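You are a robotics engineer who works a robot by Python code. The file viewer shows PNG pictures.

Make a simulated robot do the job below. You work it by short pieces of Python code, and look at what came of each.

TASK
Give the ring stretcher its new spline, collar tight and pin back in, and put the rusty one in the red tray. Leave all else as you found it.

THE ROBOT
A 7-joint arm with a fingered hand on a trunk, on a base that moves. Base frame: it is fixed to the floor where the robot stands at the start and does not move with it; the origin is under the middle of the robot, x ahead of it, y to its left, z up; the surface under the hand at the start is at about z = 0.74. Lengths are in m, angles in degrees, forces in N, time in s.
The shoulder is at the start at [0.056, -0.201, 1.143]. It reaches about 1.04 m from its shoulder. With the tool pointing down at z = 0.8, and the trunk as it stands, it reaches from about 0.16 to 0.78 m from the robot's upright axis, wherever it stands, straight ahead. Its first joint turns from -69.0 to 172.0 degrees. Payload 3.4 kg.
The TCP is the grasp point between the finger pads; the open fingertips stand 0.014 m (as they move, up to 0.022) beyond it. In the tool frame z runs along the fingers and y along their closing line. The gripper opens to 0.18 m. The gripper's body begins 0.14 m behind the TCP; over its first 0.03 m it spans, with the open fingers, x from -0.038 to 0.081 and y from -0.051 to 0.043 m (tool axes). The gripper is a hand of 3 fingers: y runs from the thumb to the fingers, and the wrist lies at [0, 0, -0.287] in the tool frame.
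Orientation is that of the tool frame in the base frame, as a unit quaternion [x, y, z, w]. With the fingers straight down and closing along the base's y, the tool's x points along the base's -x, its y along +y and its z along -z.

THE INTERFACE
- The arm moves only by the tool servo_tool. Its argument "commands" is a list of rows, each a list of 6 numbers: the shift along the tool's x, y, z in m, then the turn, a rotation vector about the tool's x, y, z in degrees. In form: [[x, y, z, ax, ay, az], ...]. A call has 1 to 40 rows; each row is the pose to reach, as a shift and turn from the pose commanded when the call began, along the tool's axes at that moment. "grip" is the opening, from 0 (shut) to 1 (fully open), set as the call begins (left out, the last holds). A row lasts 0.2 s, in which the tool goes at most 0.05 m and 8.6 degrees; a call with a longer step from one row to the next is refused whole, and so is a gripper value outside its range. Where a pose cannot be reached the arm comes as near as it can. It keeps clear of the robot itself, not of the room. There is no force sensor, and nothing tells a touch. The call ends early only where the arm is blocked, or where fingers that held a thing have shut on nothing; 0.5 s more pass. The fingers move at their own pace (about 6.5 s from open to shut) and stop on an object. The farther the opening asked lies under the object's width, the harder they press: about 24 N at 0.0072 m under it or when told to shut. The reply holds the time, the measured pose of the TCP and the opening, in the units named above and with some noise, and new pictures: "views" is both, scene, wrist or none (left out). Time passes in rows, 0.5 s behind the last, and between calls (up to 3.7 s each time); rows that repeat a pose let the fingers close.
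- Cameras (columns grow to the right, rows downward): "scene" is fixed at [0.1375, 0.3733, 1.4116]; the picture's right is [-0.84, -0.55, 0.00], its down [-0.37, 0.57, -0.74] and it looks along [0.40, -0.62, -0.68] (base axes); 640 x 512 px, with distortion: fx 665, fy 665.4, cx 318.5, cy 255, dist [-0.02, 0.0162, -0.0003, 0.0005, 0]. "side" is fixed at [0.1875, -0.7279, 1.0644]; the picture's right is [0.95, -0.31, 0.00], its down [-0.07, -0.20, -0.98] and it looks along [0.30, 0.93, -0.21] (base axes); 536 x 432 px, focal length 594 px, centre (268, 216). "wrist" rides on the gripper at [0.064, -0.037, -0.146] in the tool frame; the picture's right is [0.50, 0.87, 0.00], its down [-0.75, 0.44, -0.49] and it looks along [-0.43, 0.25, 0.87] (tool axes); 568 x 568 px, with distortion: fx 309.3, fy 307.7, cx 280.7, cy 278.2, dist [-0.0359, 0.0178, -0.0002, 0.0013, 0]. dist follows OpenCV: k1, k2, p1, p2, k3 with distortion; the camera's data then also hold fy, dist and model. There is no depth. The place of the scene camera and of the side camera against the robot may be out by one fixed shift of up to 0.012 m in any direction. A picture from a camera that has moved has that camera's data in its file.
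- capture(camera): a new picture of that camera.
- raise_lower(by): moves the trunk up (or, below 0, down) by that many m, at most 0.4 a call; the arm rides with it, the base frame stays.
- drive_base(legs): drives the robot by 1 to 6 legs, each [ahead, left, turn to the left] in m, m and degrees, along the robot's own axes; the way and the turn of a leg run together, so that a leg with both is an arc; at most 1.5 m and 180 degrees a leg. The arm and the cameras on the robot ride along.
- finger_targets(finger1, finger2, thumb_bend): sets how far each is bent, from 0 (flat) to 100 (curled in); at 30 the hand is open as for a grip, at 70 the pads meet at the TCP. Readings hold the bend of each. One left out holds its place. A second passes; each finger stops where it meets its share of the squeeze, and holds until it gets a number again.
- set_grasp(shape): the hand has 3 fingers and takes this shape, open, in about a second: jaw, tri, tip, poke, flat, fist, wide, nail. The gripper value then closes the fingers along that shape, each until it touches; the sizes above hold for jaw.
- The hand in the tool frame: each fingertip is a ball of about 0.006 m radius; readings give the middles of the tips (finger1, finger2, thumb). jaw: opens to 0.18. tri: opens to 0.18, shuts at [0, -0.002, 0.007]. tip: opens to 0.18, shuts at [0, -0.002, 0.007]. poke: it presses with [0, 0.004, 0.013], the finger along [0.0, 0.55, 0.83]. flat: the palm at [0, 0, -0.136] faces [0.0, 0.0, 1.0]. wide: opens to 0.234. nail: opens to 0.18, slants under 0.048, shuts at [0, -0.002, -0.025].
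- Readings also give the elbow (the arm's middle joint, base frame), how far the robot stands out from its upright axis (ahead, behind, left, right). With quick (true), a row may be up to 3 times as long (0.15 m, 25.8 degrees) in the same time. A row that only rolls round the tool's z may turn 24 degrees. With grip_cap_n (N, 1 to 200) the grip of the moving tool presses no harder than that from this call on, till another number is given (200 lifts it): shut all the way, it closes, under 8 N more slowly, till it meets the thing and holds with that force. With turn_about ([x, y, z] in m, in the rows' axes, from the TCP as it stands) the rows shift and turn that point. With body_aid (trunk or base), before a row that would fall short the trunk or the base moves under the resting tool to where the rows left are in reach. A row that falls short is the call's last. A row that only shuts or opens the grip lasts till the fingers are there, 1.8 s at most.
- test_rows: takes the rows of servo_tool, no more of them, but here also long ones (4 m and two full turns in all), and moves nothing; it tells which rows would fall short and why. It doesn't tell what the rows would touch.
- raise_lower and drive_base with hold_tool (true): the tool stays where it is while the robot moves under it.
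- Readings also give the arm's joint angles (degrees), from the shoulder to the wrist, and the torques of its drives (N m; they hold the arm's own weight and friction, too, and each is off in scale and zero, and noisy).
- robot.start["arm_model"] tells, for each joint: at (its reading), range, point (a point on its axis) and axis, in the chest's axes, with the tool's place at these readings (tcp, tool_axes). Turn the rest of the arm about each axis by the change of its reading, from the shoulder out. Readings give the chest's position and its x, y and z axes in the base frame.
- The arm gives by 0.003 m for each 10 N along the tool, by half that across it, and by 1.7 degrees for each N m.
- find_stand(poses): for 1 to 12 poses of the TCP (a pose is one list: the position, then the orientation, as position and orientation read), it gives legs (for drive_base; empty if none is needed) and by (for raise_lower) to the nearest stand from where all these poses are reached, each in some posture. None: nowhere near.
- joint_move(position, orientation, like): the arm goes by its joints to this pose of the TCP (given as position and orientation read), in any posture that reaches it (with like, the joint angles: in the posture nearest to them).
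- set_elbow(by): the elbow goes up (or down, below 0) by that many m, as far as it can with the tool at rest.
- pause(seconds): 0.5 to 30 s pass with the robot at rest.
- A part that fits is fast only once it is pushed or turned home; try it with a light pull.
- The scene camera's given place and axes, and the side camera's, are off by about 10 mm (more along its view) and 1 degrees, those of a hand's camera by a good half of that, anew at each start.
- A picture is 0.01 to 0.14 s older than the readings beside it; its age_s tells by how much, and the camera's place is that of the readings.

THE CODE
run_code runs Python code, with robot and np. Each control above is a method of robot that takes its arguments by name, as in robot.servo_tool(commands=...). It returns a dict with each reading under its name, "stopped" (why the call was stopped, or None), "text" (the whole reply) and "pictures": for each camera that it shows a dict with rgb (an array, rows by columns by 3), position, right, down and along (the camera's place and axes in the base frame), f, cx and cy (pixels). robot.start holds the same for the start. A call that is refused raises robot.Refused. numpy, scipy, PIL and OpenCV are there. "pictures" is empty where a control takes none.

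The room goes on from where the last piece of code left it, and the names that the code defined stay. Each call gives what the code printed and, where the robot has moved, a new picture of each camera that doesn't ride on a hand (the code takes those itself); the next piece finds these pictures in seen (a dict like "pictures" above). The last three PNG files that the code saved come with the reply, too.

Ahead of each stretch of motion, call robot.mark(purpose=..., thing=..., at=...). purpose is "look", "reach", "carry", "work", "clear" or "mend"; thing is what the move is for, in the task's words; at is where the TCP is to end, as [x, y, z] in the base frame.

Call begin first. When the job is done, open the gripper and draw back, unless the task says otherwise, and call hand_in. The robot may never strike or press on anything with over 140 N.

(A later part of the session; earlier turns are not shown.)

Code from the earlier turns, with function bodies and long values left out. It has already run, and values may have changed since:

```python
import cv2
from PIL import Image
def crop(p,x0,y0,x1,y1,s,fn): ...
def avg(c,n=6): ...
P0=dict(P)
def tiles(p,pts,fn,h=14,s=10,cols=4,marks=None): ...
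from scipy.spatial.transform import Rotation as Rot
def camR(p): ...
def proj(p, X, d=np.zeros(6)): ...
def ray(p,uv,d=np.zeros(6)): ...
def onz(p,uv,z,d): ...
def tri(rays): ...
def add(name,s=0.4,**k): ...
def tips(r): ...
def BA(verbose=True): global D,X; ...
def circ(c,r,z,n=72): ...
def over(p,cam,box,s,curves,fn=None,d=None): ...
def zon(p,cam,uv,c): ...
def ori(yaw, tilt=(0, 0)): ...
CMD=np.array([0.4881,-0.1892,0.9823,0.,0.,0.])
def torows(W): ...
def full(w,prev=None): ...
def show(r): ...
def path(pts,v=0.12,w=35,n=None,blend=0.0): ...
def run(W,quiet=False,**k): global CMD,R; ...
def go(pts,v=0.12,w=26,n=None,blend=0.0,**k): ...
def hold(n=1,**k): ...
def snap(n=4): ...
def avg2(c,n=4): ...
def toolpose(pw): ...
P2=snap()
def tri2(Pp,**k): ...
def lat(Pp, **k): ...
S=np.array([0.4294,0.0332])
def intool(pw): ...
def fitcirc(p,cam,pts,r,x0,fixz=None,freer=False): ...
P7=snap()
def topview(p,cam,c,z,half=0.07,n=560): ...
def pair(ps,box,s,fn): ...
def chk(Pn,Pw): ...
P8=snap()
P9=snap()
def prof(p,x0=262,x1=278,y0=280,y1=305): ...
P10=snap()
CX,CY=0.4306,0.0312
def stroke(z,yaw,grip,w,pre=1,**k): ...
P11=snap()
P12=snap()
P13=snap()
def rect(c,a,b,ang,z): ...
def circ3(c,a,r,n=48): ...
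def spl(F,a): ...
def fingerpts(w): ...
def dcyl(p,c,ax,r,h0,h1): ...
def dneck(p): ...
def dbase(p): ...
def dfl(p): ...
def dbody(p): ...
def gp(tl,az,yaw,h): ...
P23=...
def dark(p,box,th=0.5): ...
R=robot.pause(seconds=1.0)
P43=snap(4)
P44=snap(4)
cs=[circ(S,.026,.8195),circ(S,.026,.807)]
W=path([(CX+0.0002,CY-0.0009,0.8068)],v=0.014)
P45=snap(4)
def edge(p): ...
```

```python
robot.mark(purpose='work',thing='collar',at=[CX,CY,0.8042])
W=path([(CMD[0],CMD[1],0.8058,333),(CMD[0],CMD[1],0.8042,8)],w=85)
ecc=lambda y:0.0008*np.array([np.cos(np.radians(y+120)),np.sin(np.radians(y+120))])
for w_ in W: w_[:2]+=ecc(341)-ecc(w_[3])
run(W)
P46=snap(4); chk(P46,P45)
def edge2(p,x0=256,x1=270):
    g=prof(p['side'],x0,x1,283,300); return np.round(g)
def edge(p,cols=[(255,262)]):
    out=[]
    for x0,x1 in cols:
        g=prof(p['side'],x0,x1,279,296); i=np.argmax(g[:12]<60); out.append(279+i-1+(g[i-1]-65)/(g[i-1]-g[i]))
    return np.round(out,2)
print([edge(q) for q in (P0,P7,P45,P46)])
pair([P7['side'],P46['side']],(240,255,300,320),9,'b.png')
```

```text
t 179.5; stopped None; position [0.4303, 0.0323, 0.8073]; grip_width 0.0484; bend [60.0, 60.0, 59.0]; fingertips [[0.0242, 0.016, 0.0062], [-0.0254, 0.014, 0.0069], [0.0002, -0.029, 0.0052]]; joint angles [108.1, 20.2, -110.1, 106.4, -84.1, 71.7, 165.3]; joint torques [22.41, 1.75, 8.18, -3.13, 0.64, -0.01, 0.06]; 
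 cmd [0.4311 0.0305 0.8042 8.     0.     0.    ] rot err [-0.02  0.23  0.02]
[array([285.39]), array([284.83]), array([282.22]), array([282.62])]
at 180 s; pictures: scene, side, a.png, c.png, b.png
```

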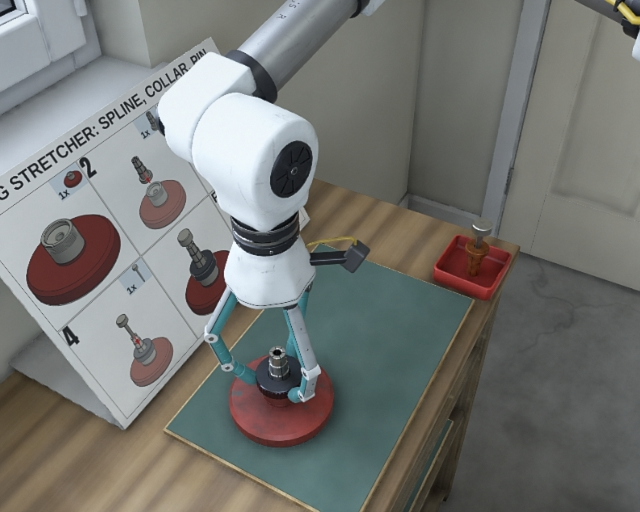

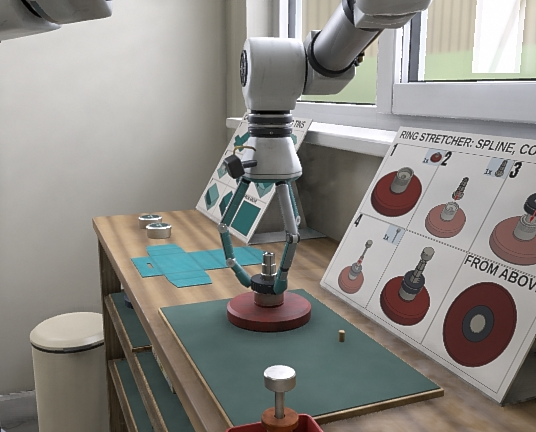

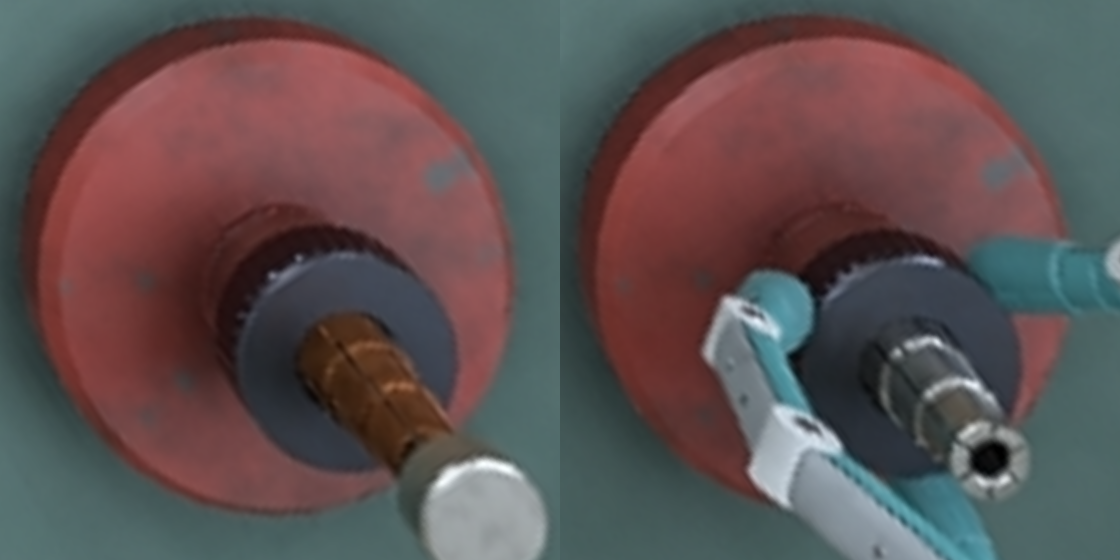

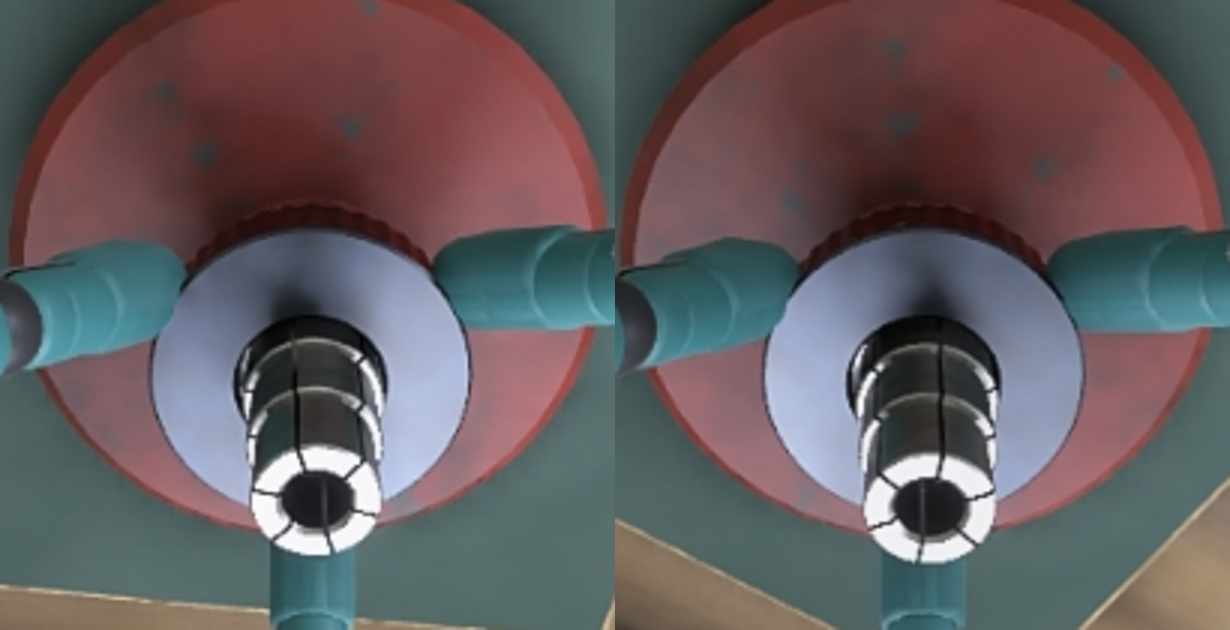

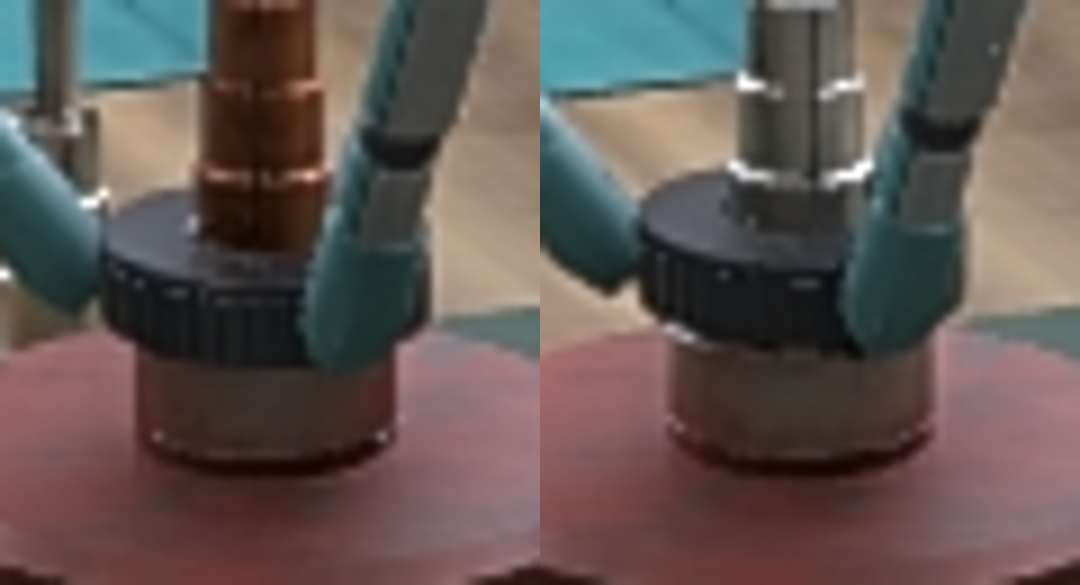

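```python
def stroke2(xy,z,yaw,grip,w,pre=1,**k):
    return run(np.vstack([[CMD.copy()]*pre,path([(xy[0],xy[1],z,yaw)],w=w)]),grip=grip,**k)
C2=(0.4305,0.0314)
robot.mark(purpose='reach',thing='collar',at=[C2[0],C2[1],0.8062])
stroke2(C2,0.8062,341,0.37,112)
robot.mark(purpose='work',thing='collar',at=[C2[0],C2[1],0.8045])
stroke2(C2,0.8045,8,0,100)
P47=snap(4); chk(P47,P46)
print([edge(q) for q in (P7,P46,P47)])
pair([P7['side'],P47['side']],(240,255,300,320),9,'b.png')
```

```text
t 185.6; stopped None; position [0.4303, 0.0326, 0.8078]; grip_width 0.0669; bend [55.0, 55.0, 55.0]; fingertips [[0.0338, 0.0205, 0.0065], [-0.034, 0.0197, 0.0075], [0.0002, -0.0388, 0.0071]]; joint angles [102.8, 21.6, -103.7, 106.5, -88.2, 77.6, -166.8]; joint torques [23.36, 1.39, 10.09, -2.41, 0.93, 0.05, -0.13]; 
 cmd [  0.4305   0.0314   0.8062 341.       0.       0.    ] rot err [-0.   -0.   -0.23]
t 192.0; stopped None; position [0.4305, 0.0309, 0.8042]; grip_width 0.048; bend [60.0, 60.0, 59.0]; fingertips [[0.0238, 0.0144, 0.0071], [-0.0249, 0.0146, 0.0074], [-0.0006, -0.0285, 0.0063]]; joint angles [107.9, 20.2, -110.0, 106.7, -84.6, 71.7, 165.5]; joint torques [24.7, 1.14, 9.58, -3.22, 0.49, -0.28, 0.11]; 
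 cmd [0.4305 0.0314 0.8045 8.     0.     0.    ] rot err [0.11 0.01 0.38]
[array([284.83]), array([282.62]), array([283.73])]
at 192 s; pictures: scene, side, a.png, c.png, b.png
```

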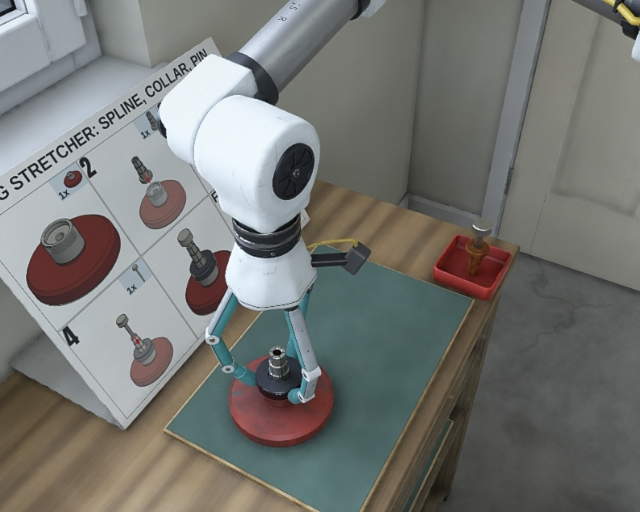

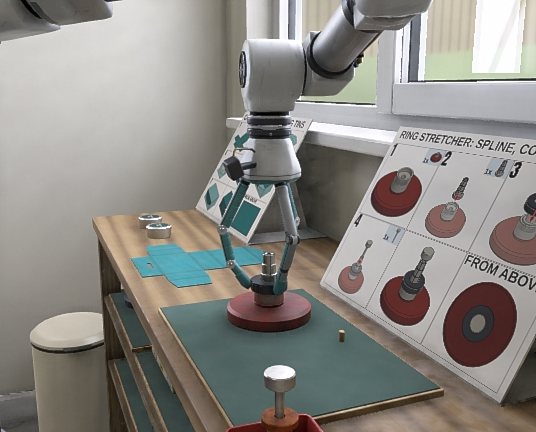

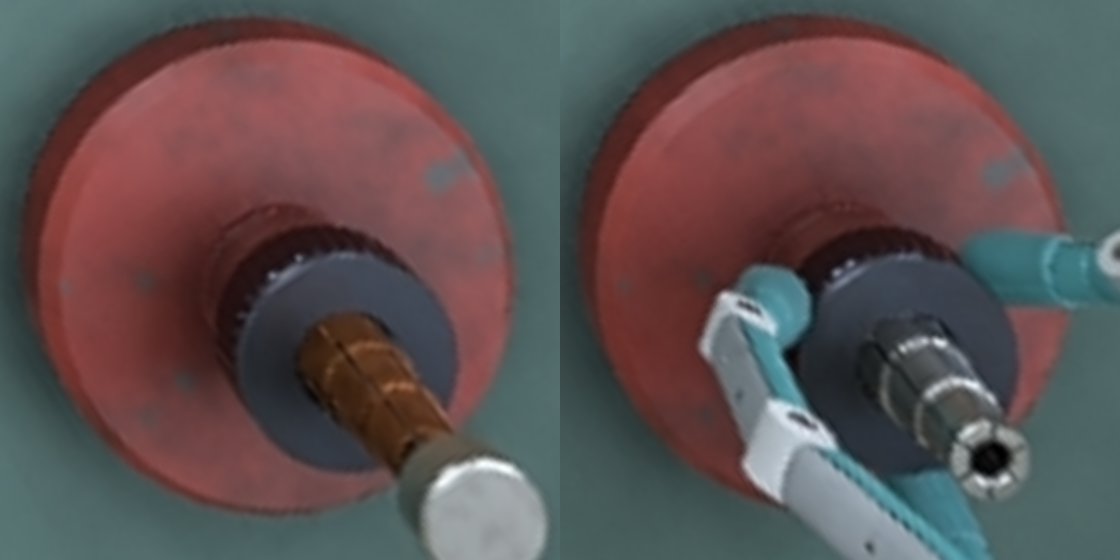

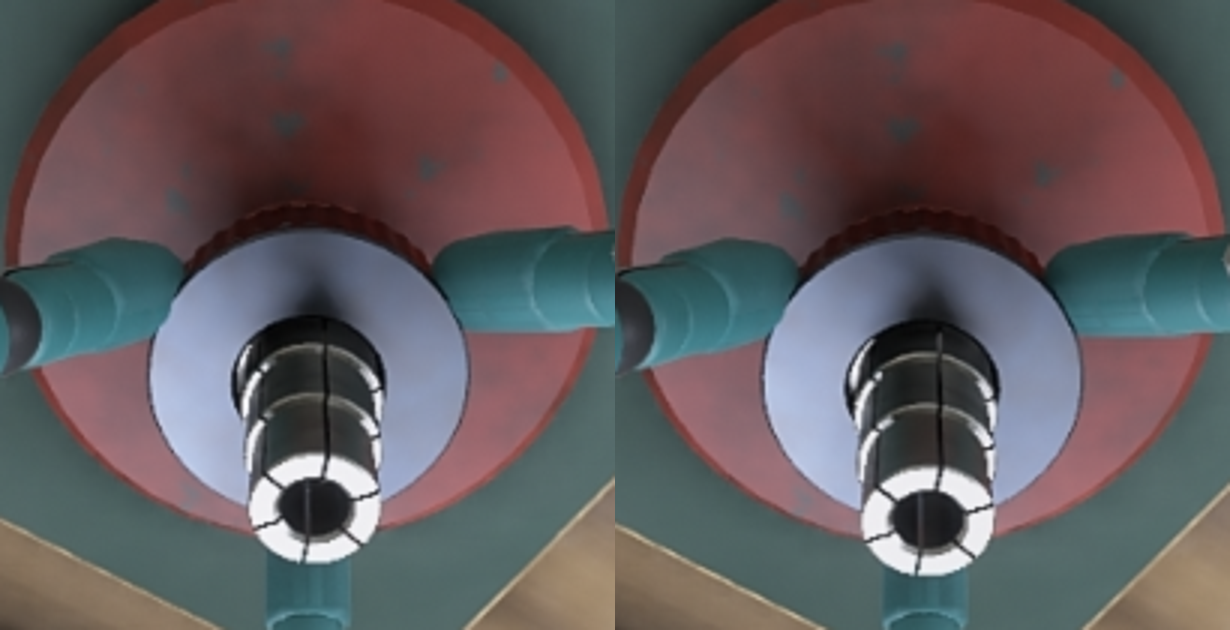

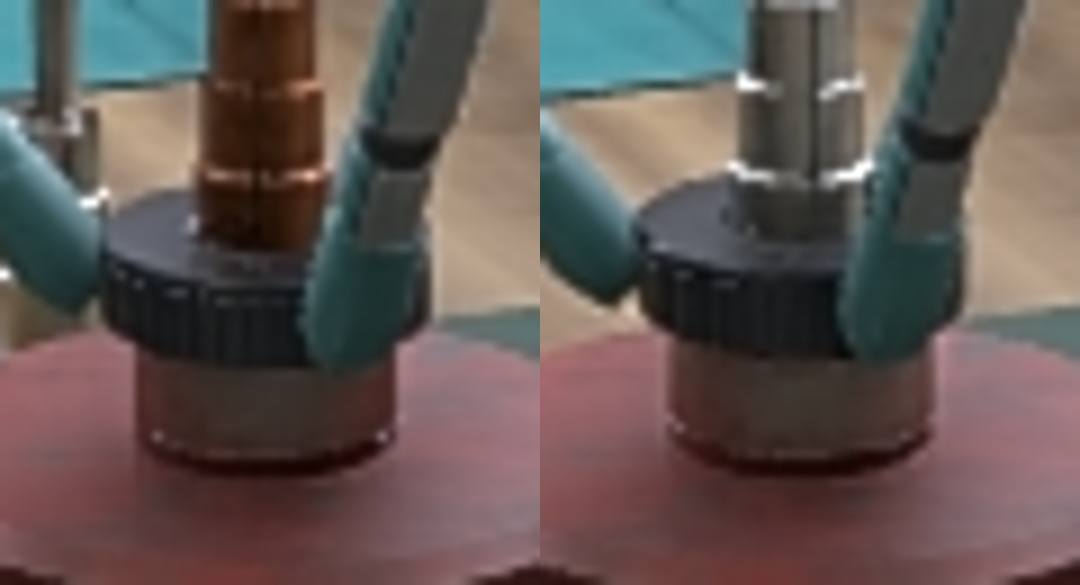

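```python
robot.mark(purpose='reach',thing='collar',at=[C2[0],C2[1],0.8048])
stroke2(C2,0.8048,341,0.37,112)
robot.mark(purpose='work',thing='collar',at=[C2[0],C2[1],0.8028])
stroke2(C2,0.8028,48,0,95)
P48=snap(4); chk(P48,P47)
def edges(p,x0=262,x1=276):
    g=prof(p['side'],x0,x1,282,300)
    top=g[1:3].mean(); dk=g[8:11].mean(); lo=g[15:18].mean()
    return np.round(g), round(282+11+np.sum((lo-g[11:15])/(lo-dk)),2)
for q in (P2,P8,P9,P48): print(edges(q))
pair([P8['side'],P48['side']],(240,255,300,320),9,'b.png')
```

```text
t 198.0; stopped None; position [0.4316, 0.0317, 0.8072]; grip_width 0.0668; bend [55.0, 55.0, 55.0]; fingertips [[0.034, 0.0202, 0.007], [-0.0342, 0.0204, 0.007], [-0.0001, -0.04, 0.0079]]; joint angles [102.9, 21.7, -103.8, 106.5, -88.3, 77.3, -166.8]; joint torques [23.22, 1.06, 10.03, -2.53, 0.97, 0.06, 0.03]; 
 cmd [  0.4305   0.0314   0.8048 341.       0.       0.    ] rot err [ 0.11 -0.02 -0.11]
t 204.4; stopped None; position [0.4305, 0.032, 0.8046]; grip_width 0.0476; bend [60.0, 60.0, 59.0]; fingertips [[0.0231, 0.0152, 0.0064], [-0.0255, 0.0137, 0.0067], [0.0, -0.029, 0.0055]]; joint angles [106.4, 20.7, -108.3, 106.7, -85.9, 73.2, 125.8]; joint torques [23.08, 0.64, 7.95, -1.34, 1.18, 0.35, 0.05]; 
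 cmd [ 0.4305  0.0314  0.8028 48.      0.      0.    ] rot err [0.1  0.05 0.16]
(array([40., 68., 63., 59., 60., 30., 49., 30., 29., 30., 30., 30., 29.,
       30., 51., 52., 53., 53.]), np.float64(296.09))
(array([41., 64., 57., 60., 57., 29., 40., 29., 28., 28., 28., 28., 28.,
       32., 48., 50., 51., 51.]), np.float64(295.97))
(array([54., 68., 61., 61., 33., 29., 29., 29., 28., 28., 28., 27., 26.,
       39., 48., 50., 51., 51.]), np.float64(295.78))
(array([60., 71., 69., 69., 31., 25., 28., 27., 28., 28., 27., 27., 25.,
       39., 50., 52., 53., 53.]), np.float64(295.74))
at 204 s; pictures: scene, side, a.png, c.png, b.png
```

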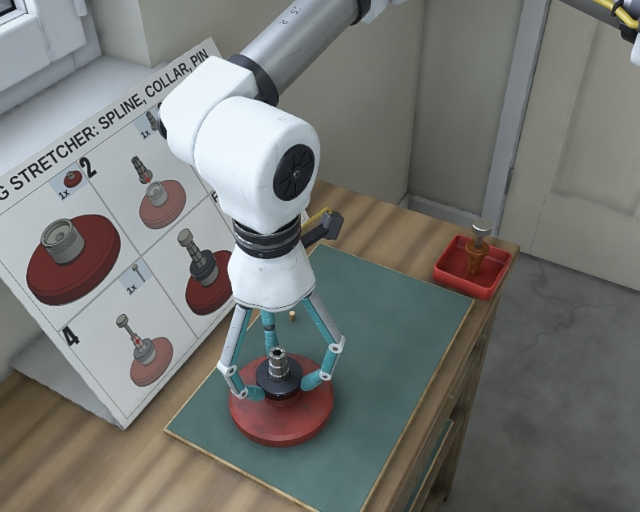

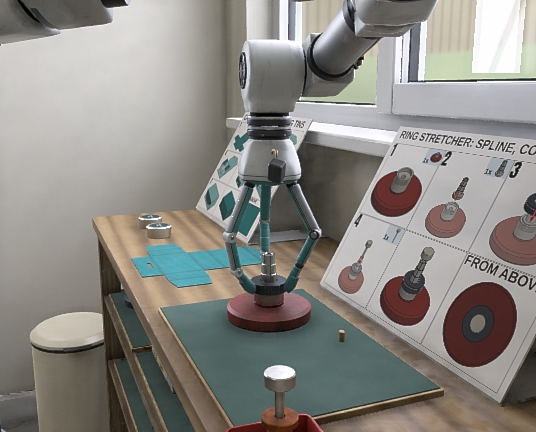

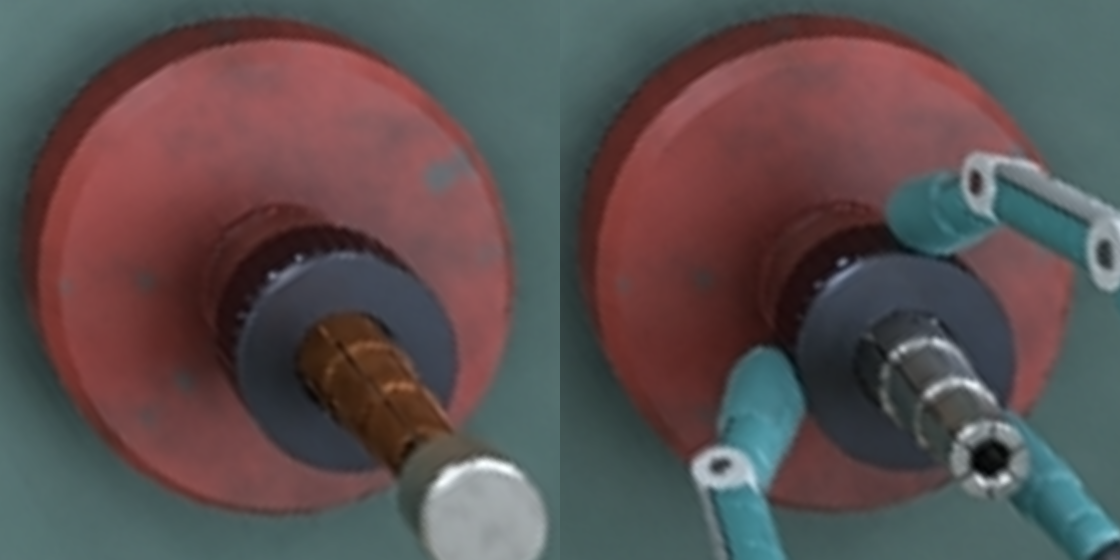

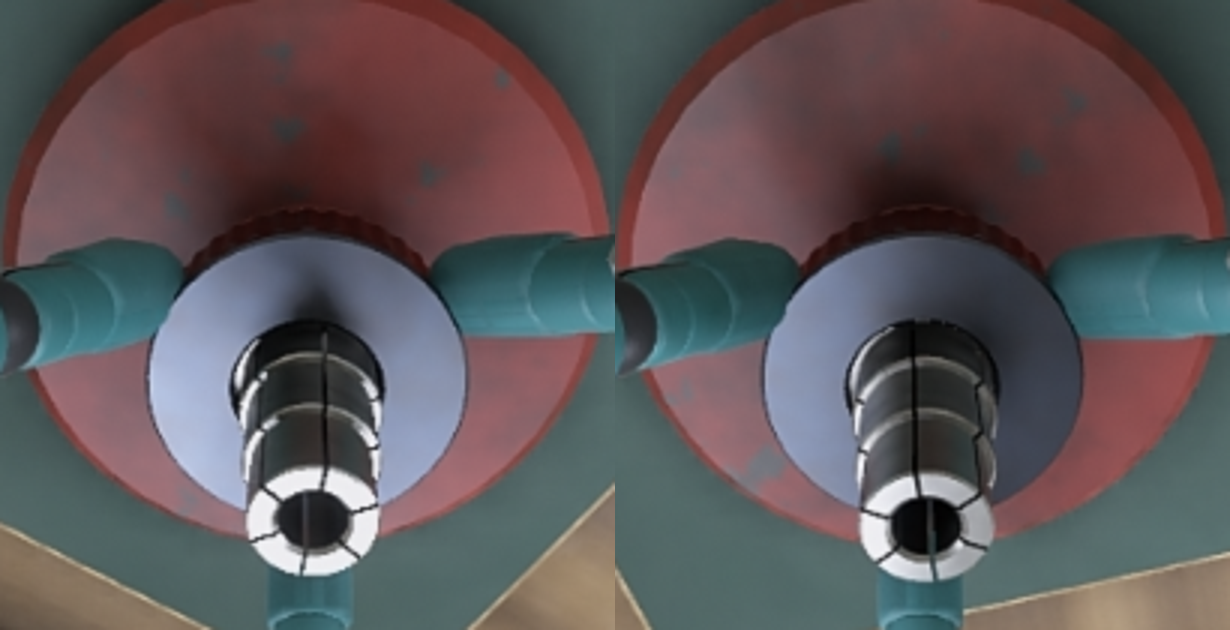

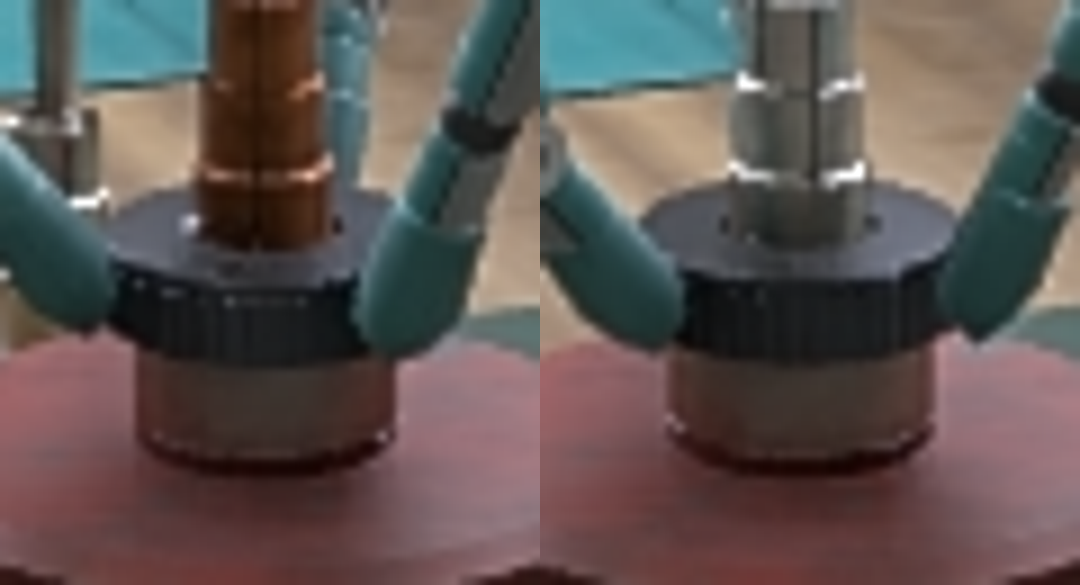

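```python
def polar(p,c):
    rr=np.linspace(.030,.055,26); aa=np.radians(np.arange(0,360,0.5)); A,Rr=np.meshgrid(aa,rr)
    uv=proj(p,np.c_[c[0]+(Rr*np.cos(A)).ravel(),c[1]+(Rr*np.sin(A)).ravel(),np.full(A.size,.7705)],D['scene'])-0.5
    im=cv2.remap(p['rgb'].astype('f4'),uv[:,0].reshape(A.shape).astype('f4'),uv[:,1].reshape(A.shape).astype('f4'),cv2.INTER_LINEAR)
    f=(im[...,0]-im[...,1])/(im[...,0]+im[...,1]); bad=cv2.dilate((f<0.02).astype('u1'),np.ones((5,17),'u1'))>0
    m=(~bad).astype('f4'); lp=cv2.GaussianBlur(f*m,(0,0),14,sigmaY=4)/(cv2.GaussianBlur(m,(0,0),14,sigmaY=4)+1e-6)
    return np.clip(f-lp,-.08,.08)*m,m
S2=S+[-0.0005,0.0003]
def baserot(p):
    f0,m0=polar(P23['scene'],S); f1,m1=polar(p,S2); sh=np.arange(-80,81)
    c=[(np.roll(f0,s,1)*f1).sum()/np.sqrt((np.roll(f0,s,1)**2*m1).sum()*(f1**2*np.roll(m0,s,1)).sum()) for s in sh]
    return sh[np.argmax(c)]*0.5,round(float(np.max(c)),2)
print(baserot(P0['scene']),baserot(P47['scene']),baserot(P48['scene']))
C2=(0.4302,0.0316)
robot.mark(purpose='reach',thing='collar',at=[C2[0],C2[1],0.8036])
stroke2(C2,0.8036,210,0.37,105)
robot.mark(purpose='work',thing='collar',at=[C2[0],C2[1],0.8025])
stroke2(C2,0.8027,120,0,70)
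P49=snap(3); print(baserot(P49['scene'])); chk(P49,P48)
```

```text
(np.float64(0.0), 0.78) (np.float64(0.0), 0.87) (np.float64(0.0), 0.83)
t 208.3; stopped None; position [0.4298, 0.0323, 0.8061]; grip_width 0.0654; bend [56.0, 55.0, 56.0]; fingertips [[0.0336, 0.0195, 0.0067], [-0.0346, 0.0204, 0.007], [0.0002, -0.0393, 0.0073]]; joint angles [103.7, 21.2, -105.1, 106.4, -87.6, 76.4, -36.0]; joint torques [22.79, 2.25, 9.74, -3.04, 0.85, -0.09, -0.02]; 
 cmd [  0.4302   0.0316   0.8036 210.       0.       0.    ] rot err [-0.2   0.3   0.27]
t 211.8; stopped None; position [0.4312, 0.0318, 0.8034]; grip_width 0.0483; bend [60.0, 60.0, 59.0]; fingertips [[0.025, 0.0156, 0.0056], [-0.0257, 0.0148, 0.0068], [-0.0006, -0.0278, 0.0063]]; joint angles [105.1, 21.1, -106.8, 106.6, -86.9, 74.5, 54.3]; joint torques [21.63, 0.29, 9.3, -1.74, 1.38, -0.01, 0.03]; 
 cmd [  0.4302   0.0316   0.8027 120.       0.       0.    ] rot err [ 0.1  -0.06 -0.16]
(np.float64(0.0), 0.86)
at 212 s; pictures: scene, side, a.png, b.png, c.png
```

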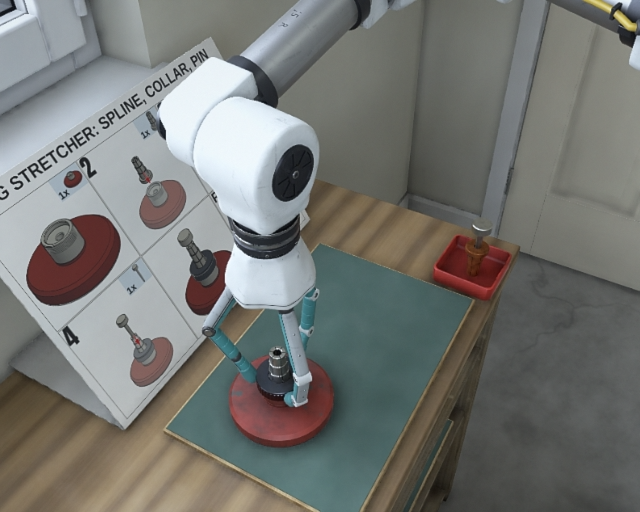

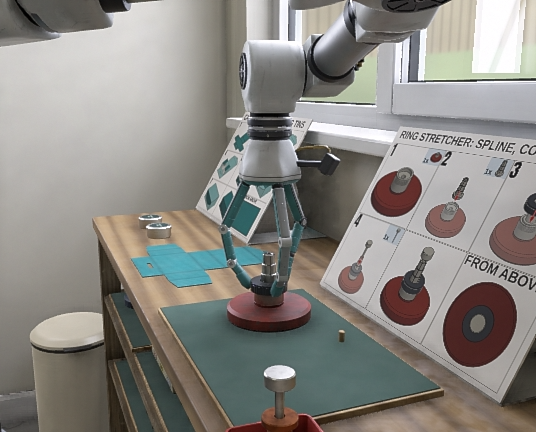

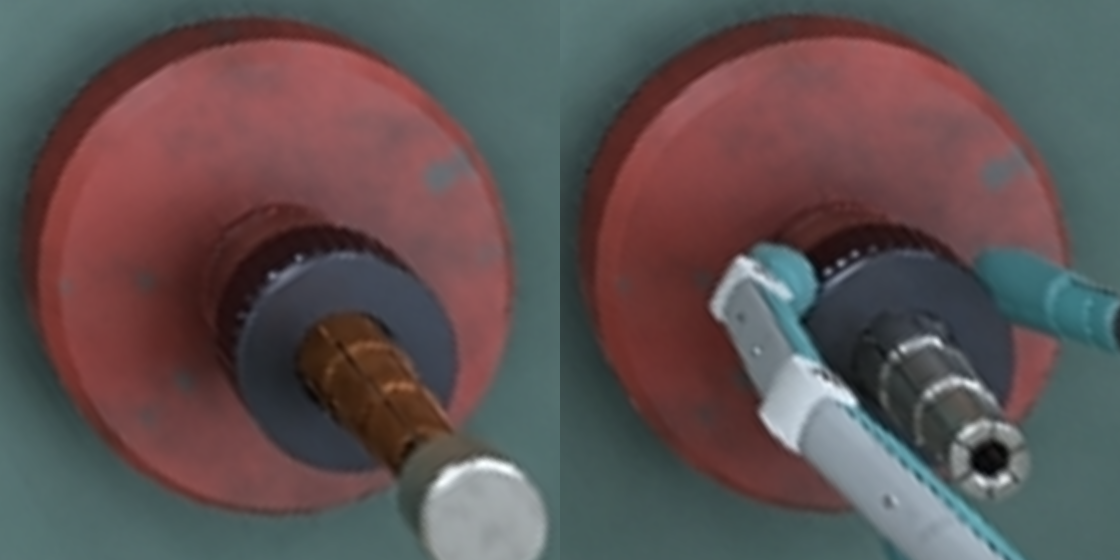

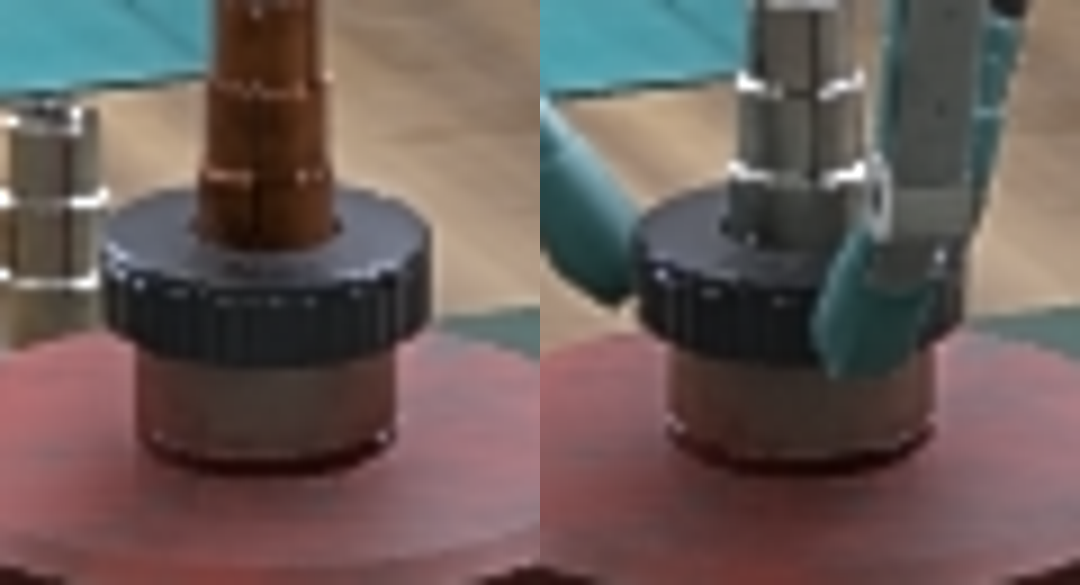

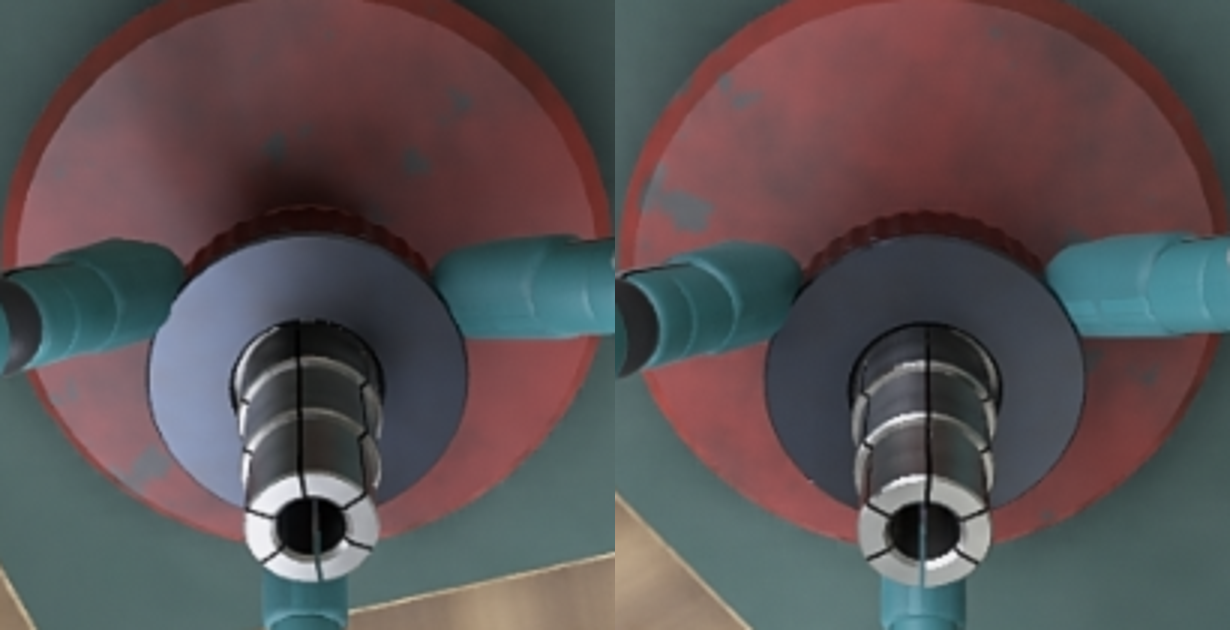

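```python
for yaw in (96,84,72,60,48):
    go([(C2[0],C2[1],0.8015,yaw)],w=30,quiet=True)
    b=baserot(avg2('scene',3)); err=np.degrees((Rot.from_quat(R['orientation'])*ori(yaw).inv()).as_rotvec())[2]
    print(yaw,R['joint torques'],R['joint angles'][6],round(err,2),b,R['fingertips'])
    if R['joint torques'][6]>0.2 or abs(b[0])>=1.0 or R['stopped']: break
P50=snap(3); chk(P50,P49)
```

```text
96 [20.84, 1.61, 8.63, -1.48, 1.29, -0.09, -0.02] 78.1 -0.16 (np.float64(0.0), 0.92) [[0.025, 0.0156, 0.0056], [-0.0262, 0.0142, 0.0068], [0.0002, -0.0284, 0.0063]]
84 [21.64, 0.47, 9.15, -2.46, 0.91, -0.33, 0.04] 89.9 0.25 (np.float64(0.0), 0.91) [[0.025, 0.0156, 0.0056], [-0.0262, 0.0142, 0.0068], [0.0007, -0.0285, 0.0058]]
72 [22.36, 1.12, 8.05, -1.91, 0.9, 0.37, 0.11] 102.3 0.18 (np.float64(-1.0), 0.92) [[0.0255, 0.0138, 0.0058], [-0.0262, 0.0142, 0.0068], [0.0007, -0.0293, 0.0061]]
at 216 s; pictures: scene, side, a.png, b.png, c.png
```

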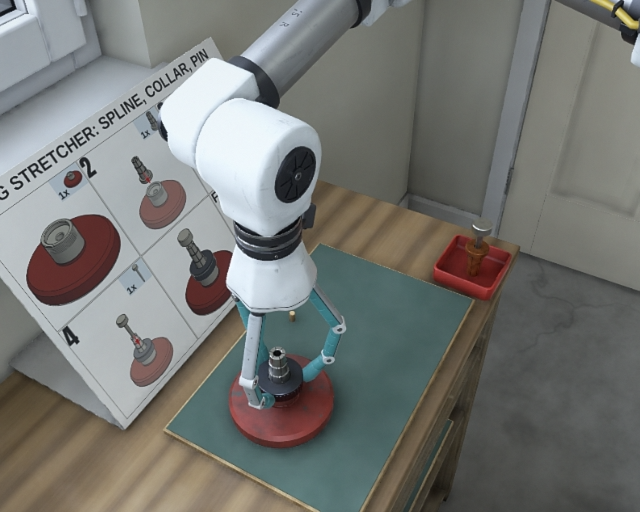

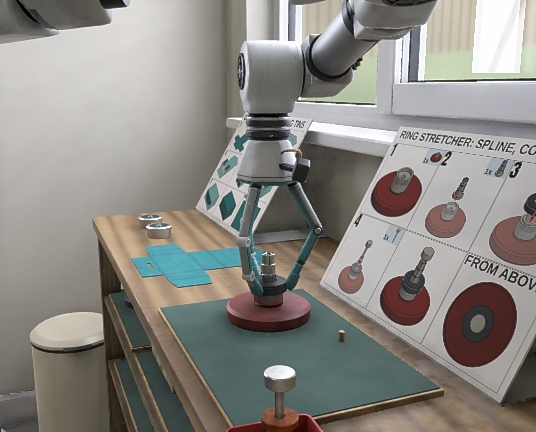

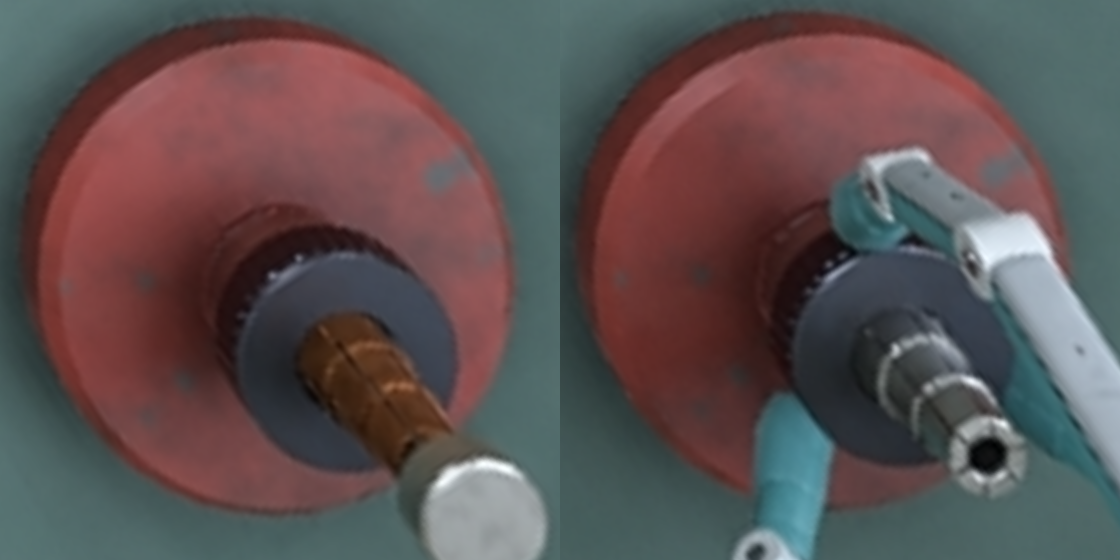

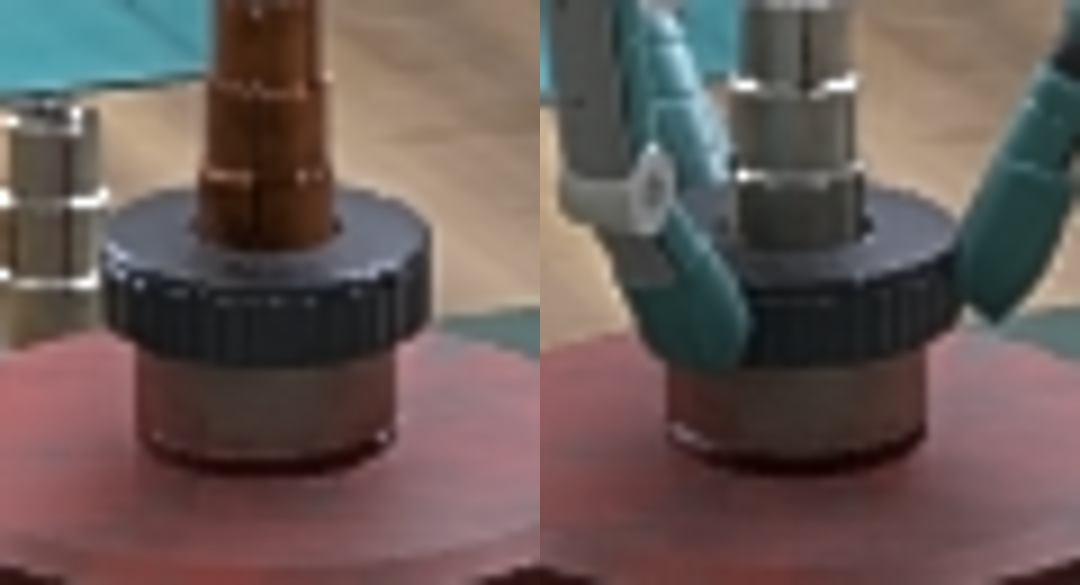

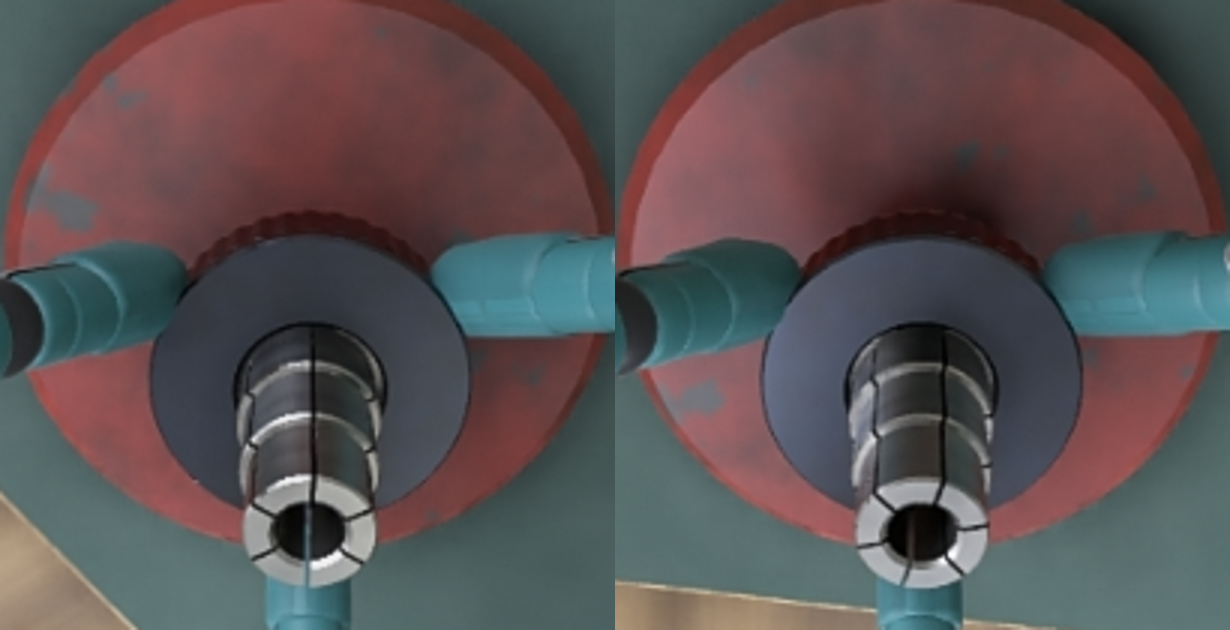

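```python
S2=S+[-0.0009,0.0010]
print(baserot(P50['scene']))
W1=path([(C2[0],C2[1],0.7985,72)],n=3)
W2=np.array([full((C2[0],C2[1],0.7985,y)) for y in (71,69,66.5,64.5,64)])
run(np.vstack([W1,W2]))
P51=snap(3); print(baserot(P51['scene'])); chk(P51,P50)
```

```text
(np.float64(-0.5), 0.93)
t 217.9; stopped None; position [0.4295, 0.0327, 0.8019]; grip_width 0.048; bend [60.0, 60.0, 59.0]; fingertips [[0.0255, 0.0138, 0.0058], [-0.0254, 0.0138, 0.007], [0.0007, -0.0293, 0.0061]]; joint angles [105.4, 20.8, -107.7, 106.5, -86.6, 73.7, 109.8]; joint torques [20.45, 1.68, 6.97, -2.6, 0.21, -0.43, 0.06]; 
 cmd [ 0.4302  0.0316  0.7985 64.      0.      0.    ] rot err [0.26 0.02 0.27]
(np.float64(-0.5), 0.91)
at 218 s; pictures: scene, side, a.png, b.png, c.png
```

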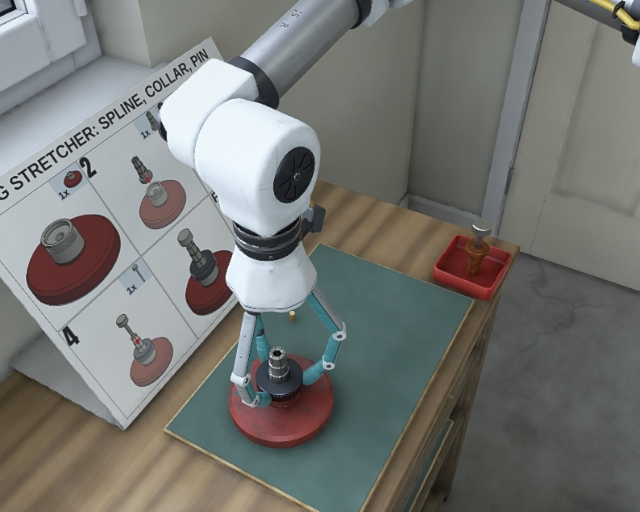

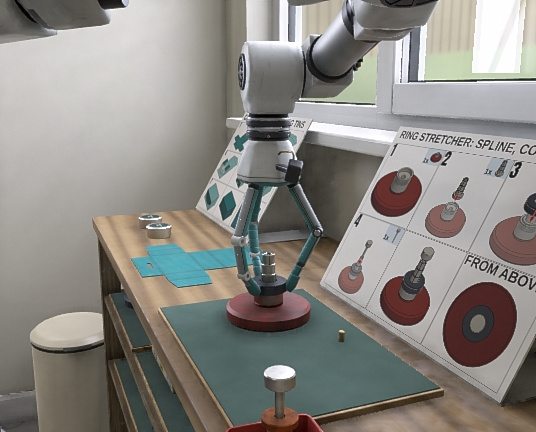

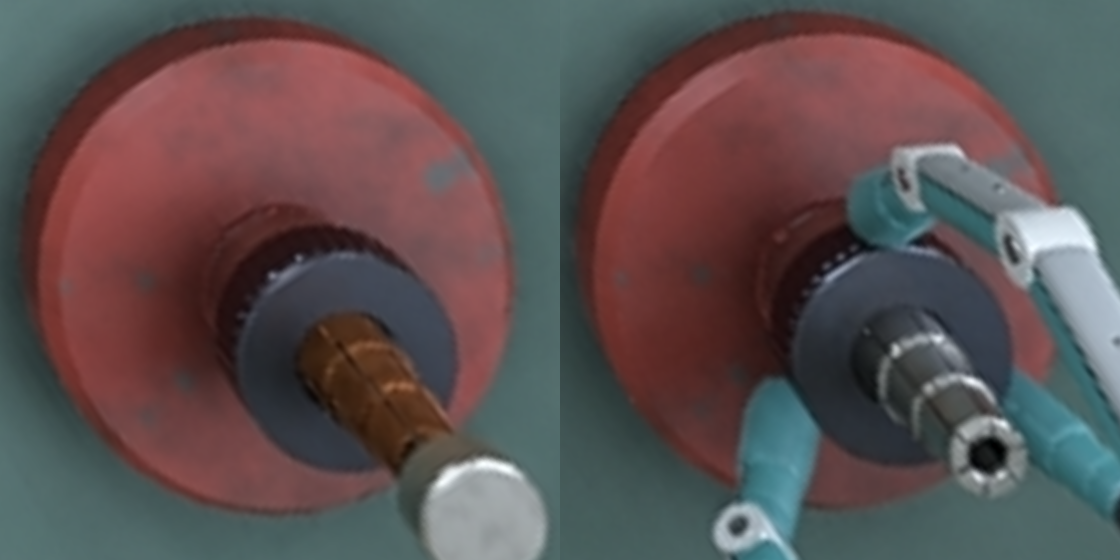

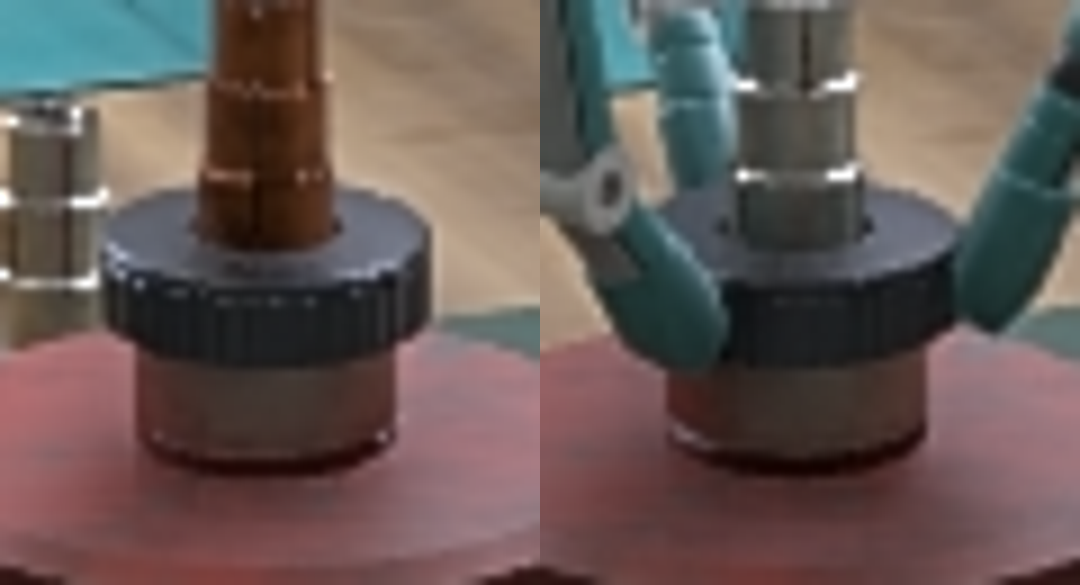

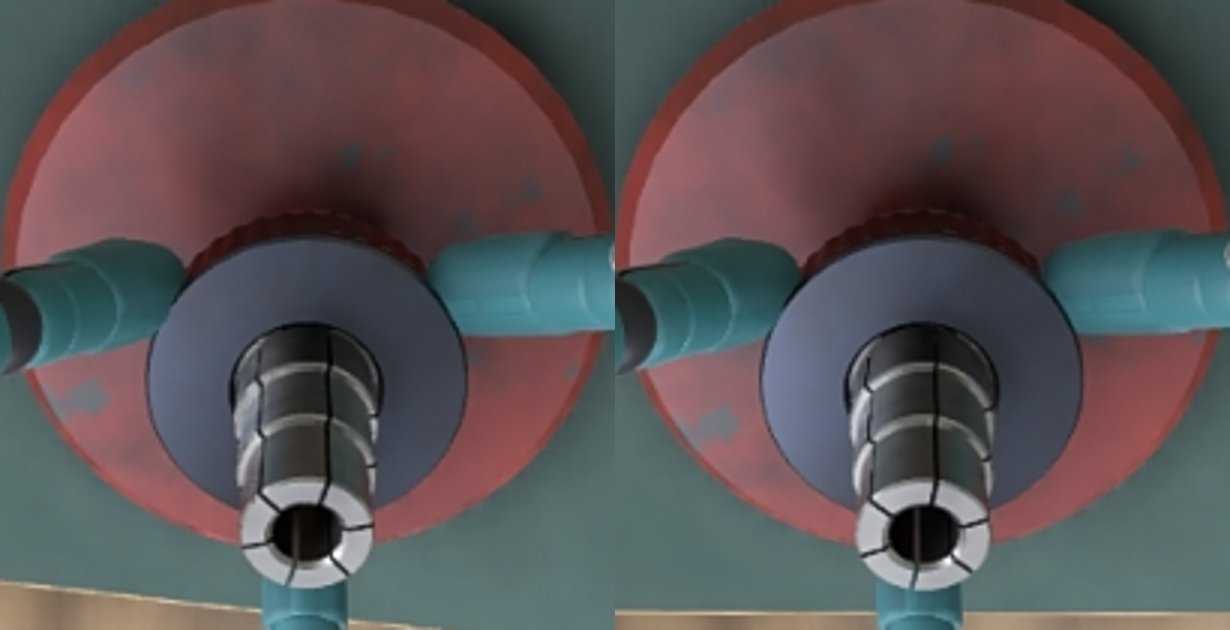

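```python
KW=[P51['wrist']]
for yaw in (54,44,34,24,14):
    go([(C2[0],C2[1],0.7985,yaw)],n=3,quiet=True)
    b=baserot(avg2('scene',3)); err=np.degrees((Rot.from_quat(R['orientation'])*ori(yaw).inv()).as_rotvec())[2]; KW.append(avg2('wrist',4))
    print(yaw,R['joint torques'],R['joint angles'][6],round(err,2),b,R['fingertips'])
    if R['joint torques'][6]>0.3 or abs(b[0])>=2.5 or R['stopped']: break
P52=snap(3); chk(P52,P51)
Image.fromarray(np.vstack([np.clip(np.array(Image.fromarray(k['rgb']).crop((235,192,330,225)).resize((760,264),Image.BICUBIC))*2.2,0,255).astype('u1') for k in KW])).save('b.png')
```

```text
54 [19.91, 0.59, 6.6, -2.74, 0.36, -0.17, 0.15] 119.7 0.16 (np.float64(-1.0), 0.85) [[0.0255, 0.0138, 0.0058], [-0.0246, 0.0142, 0.0069], [0.0007, -0.0293, 0.0061]]
44 [21.09, 0.99, 7.67, -2.9, 0.5, -0.24, 0.24] 129.6 0.41 (np.float64(-1.0), 0.83) [[0.0241, 0.0128, 0.0063], [-0.0246, 0.0142, 0.0069], [0.0007, -0.0293, 0.0061]]
34 [20.92, 1.66, 7.97, -2.73, 0.51, -0.13, 0.34] 139.8 0.44 (np.float64(-0.5), 0.8) [[0.0259, 0.0131, 0.0059], [-0.0252, 0.0141, 0.0062], [0.0007, -0.0293, 0.0061]]
at 221 s; pictures: scene, side, a.png, c.png, b.png
```

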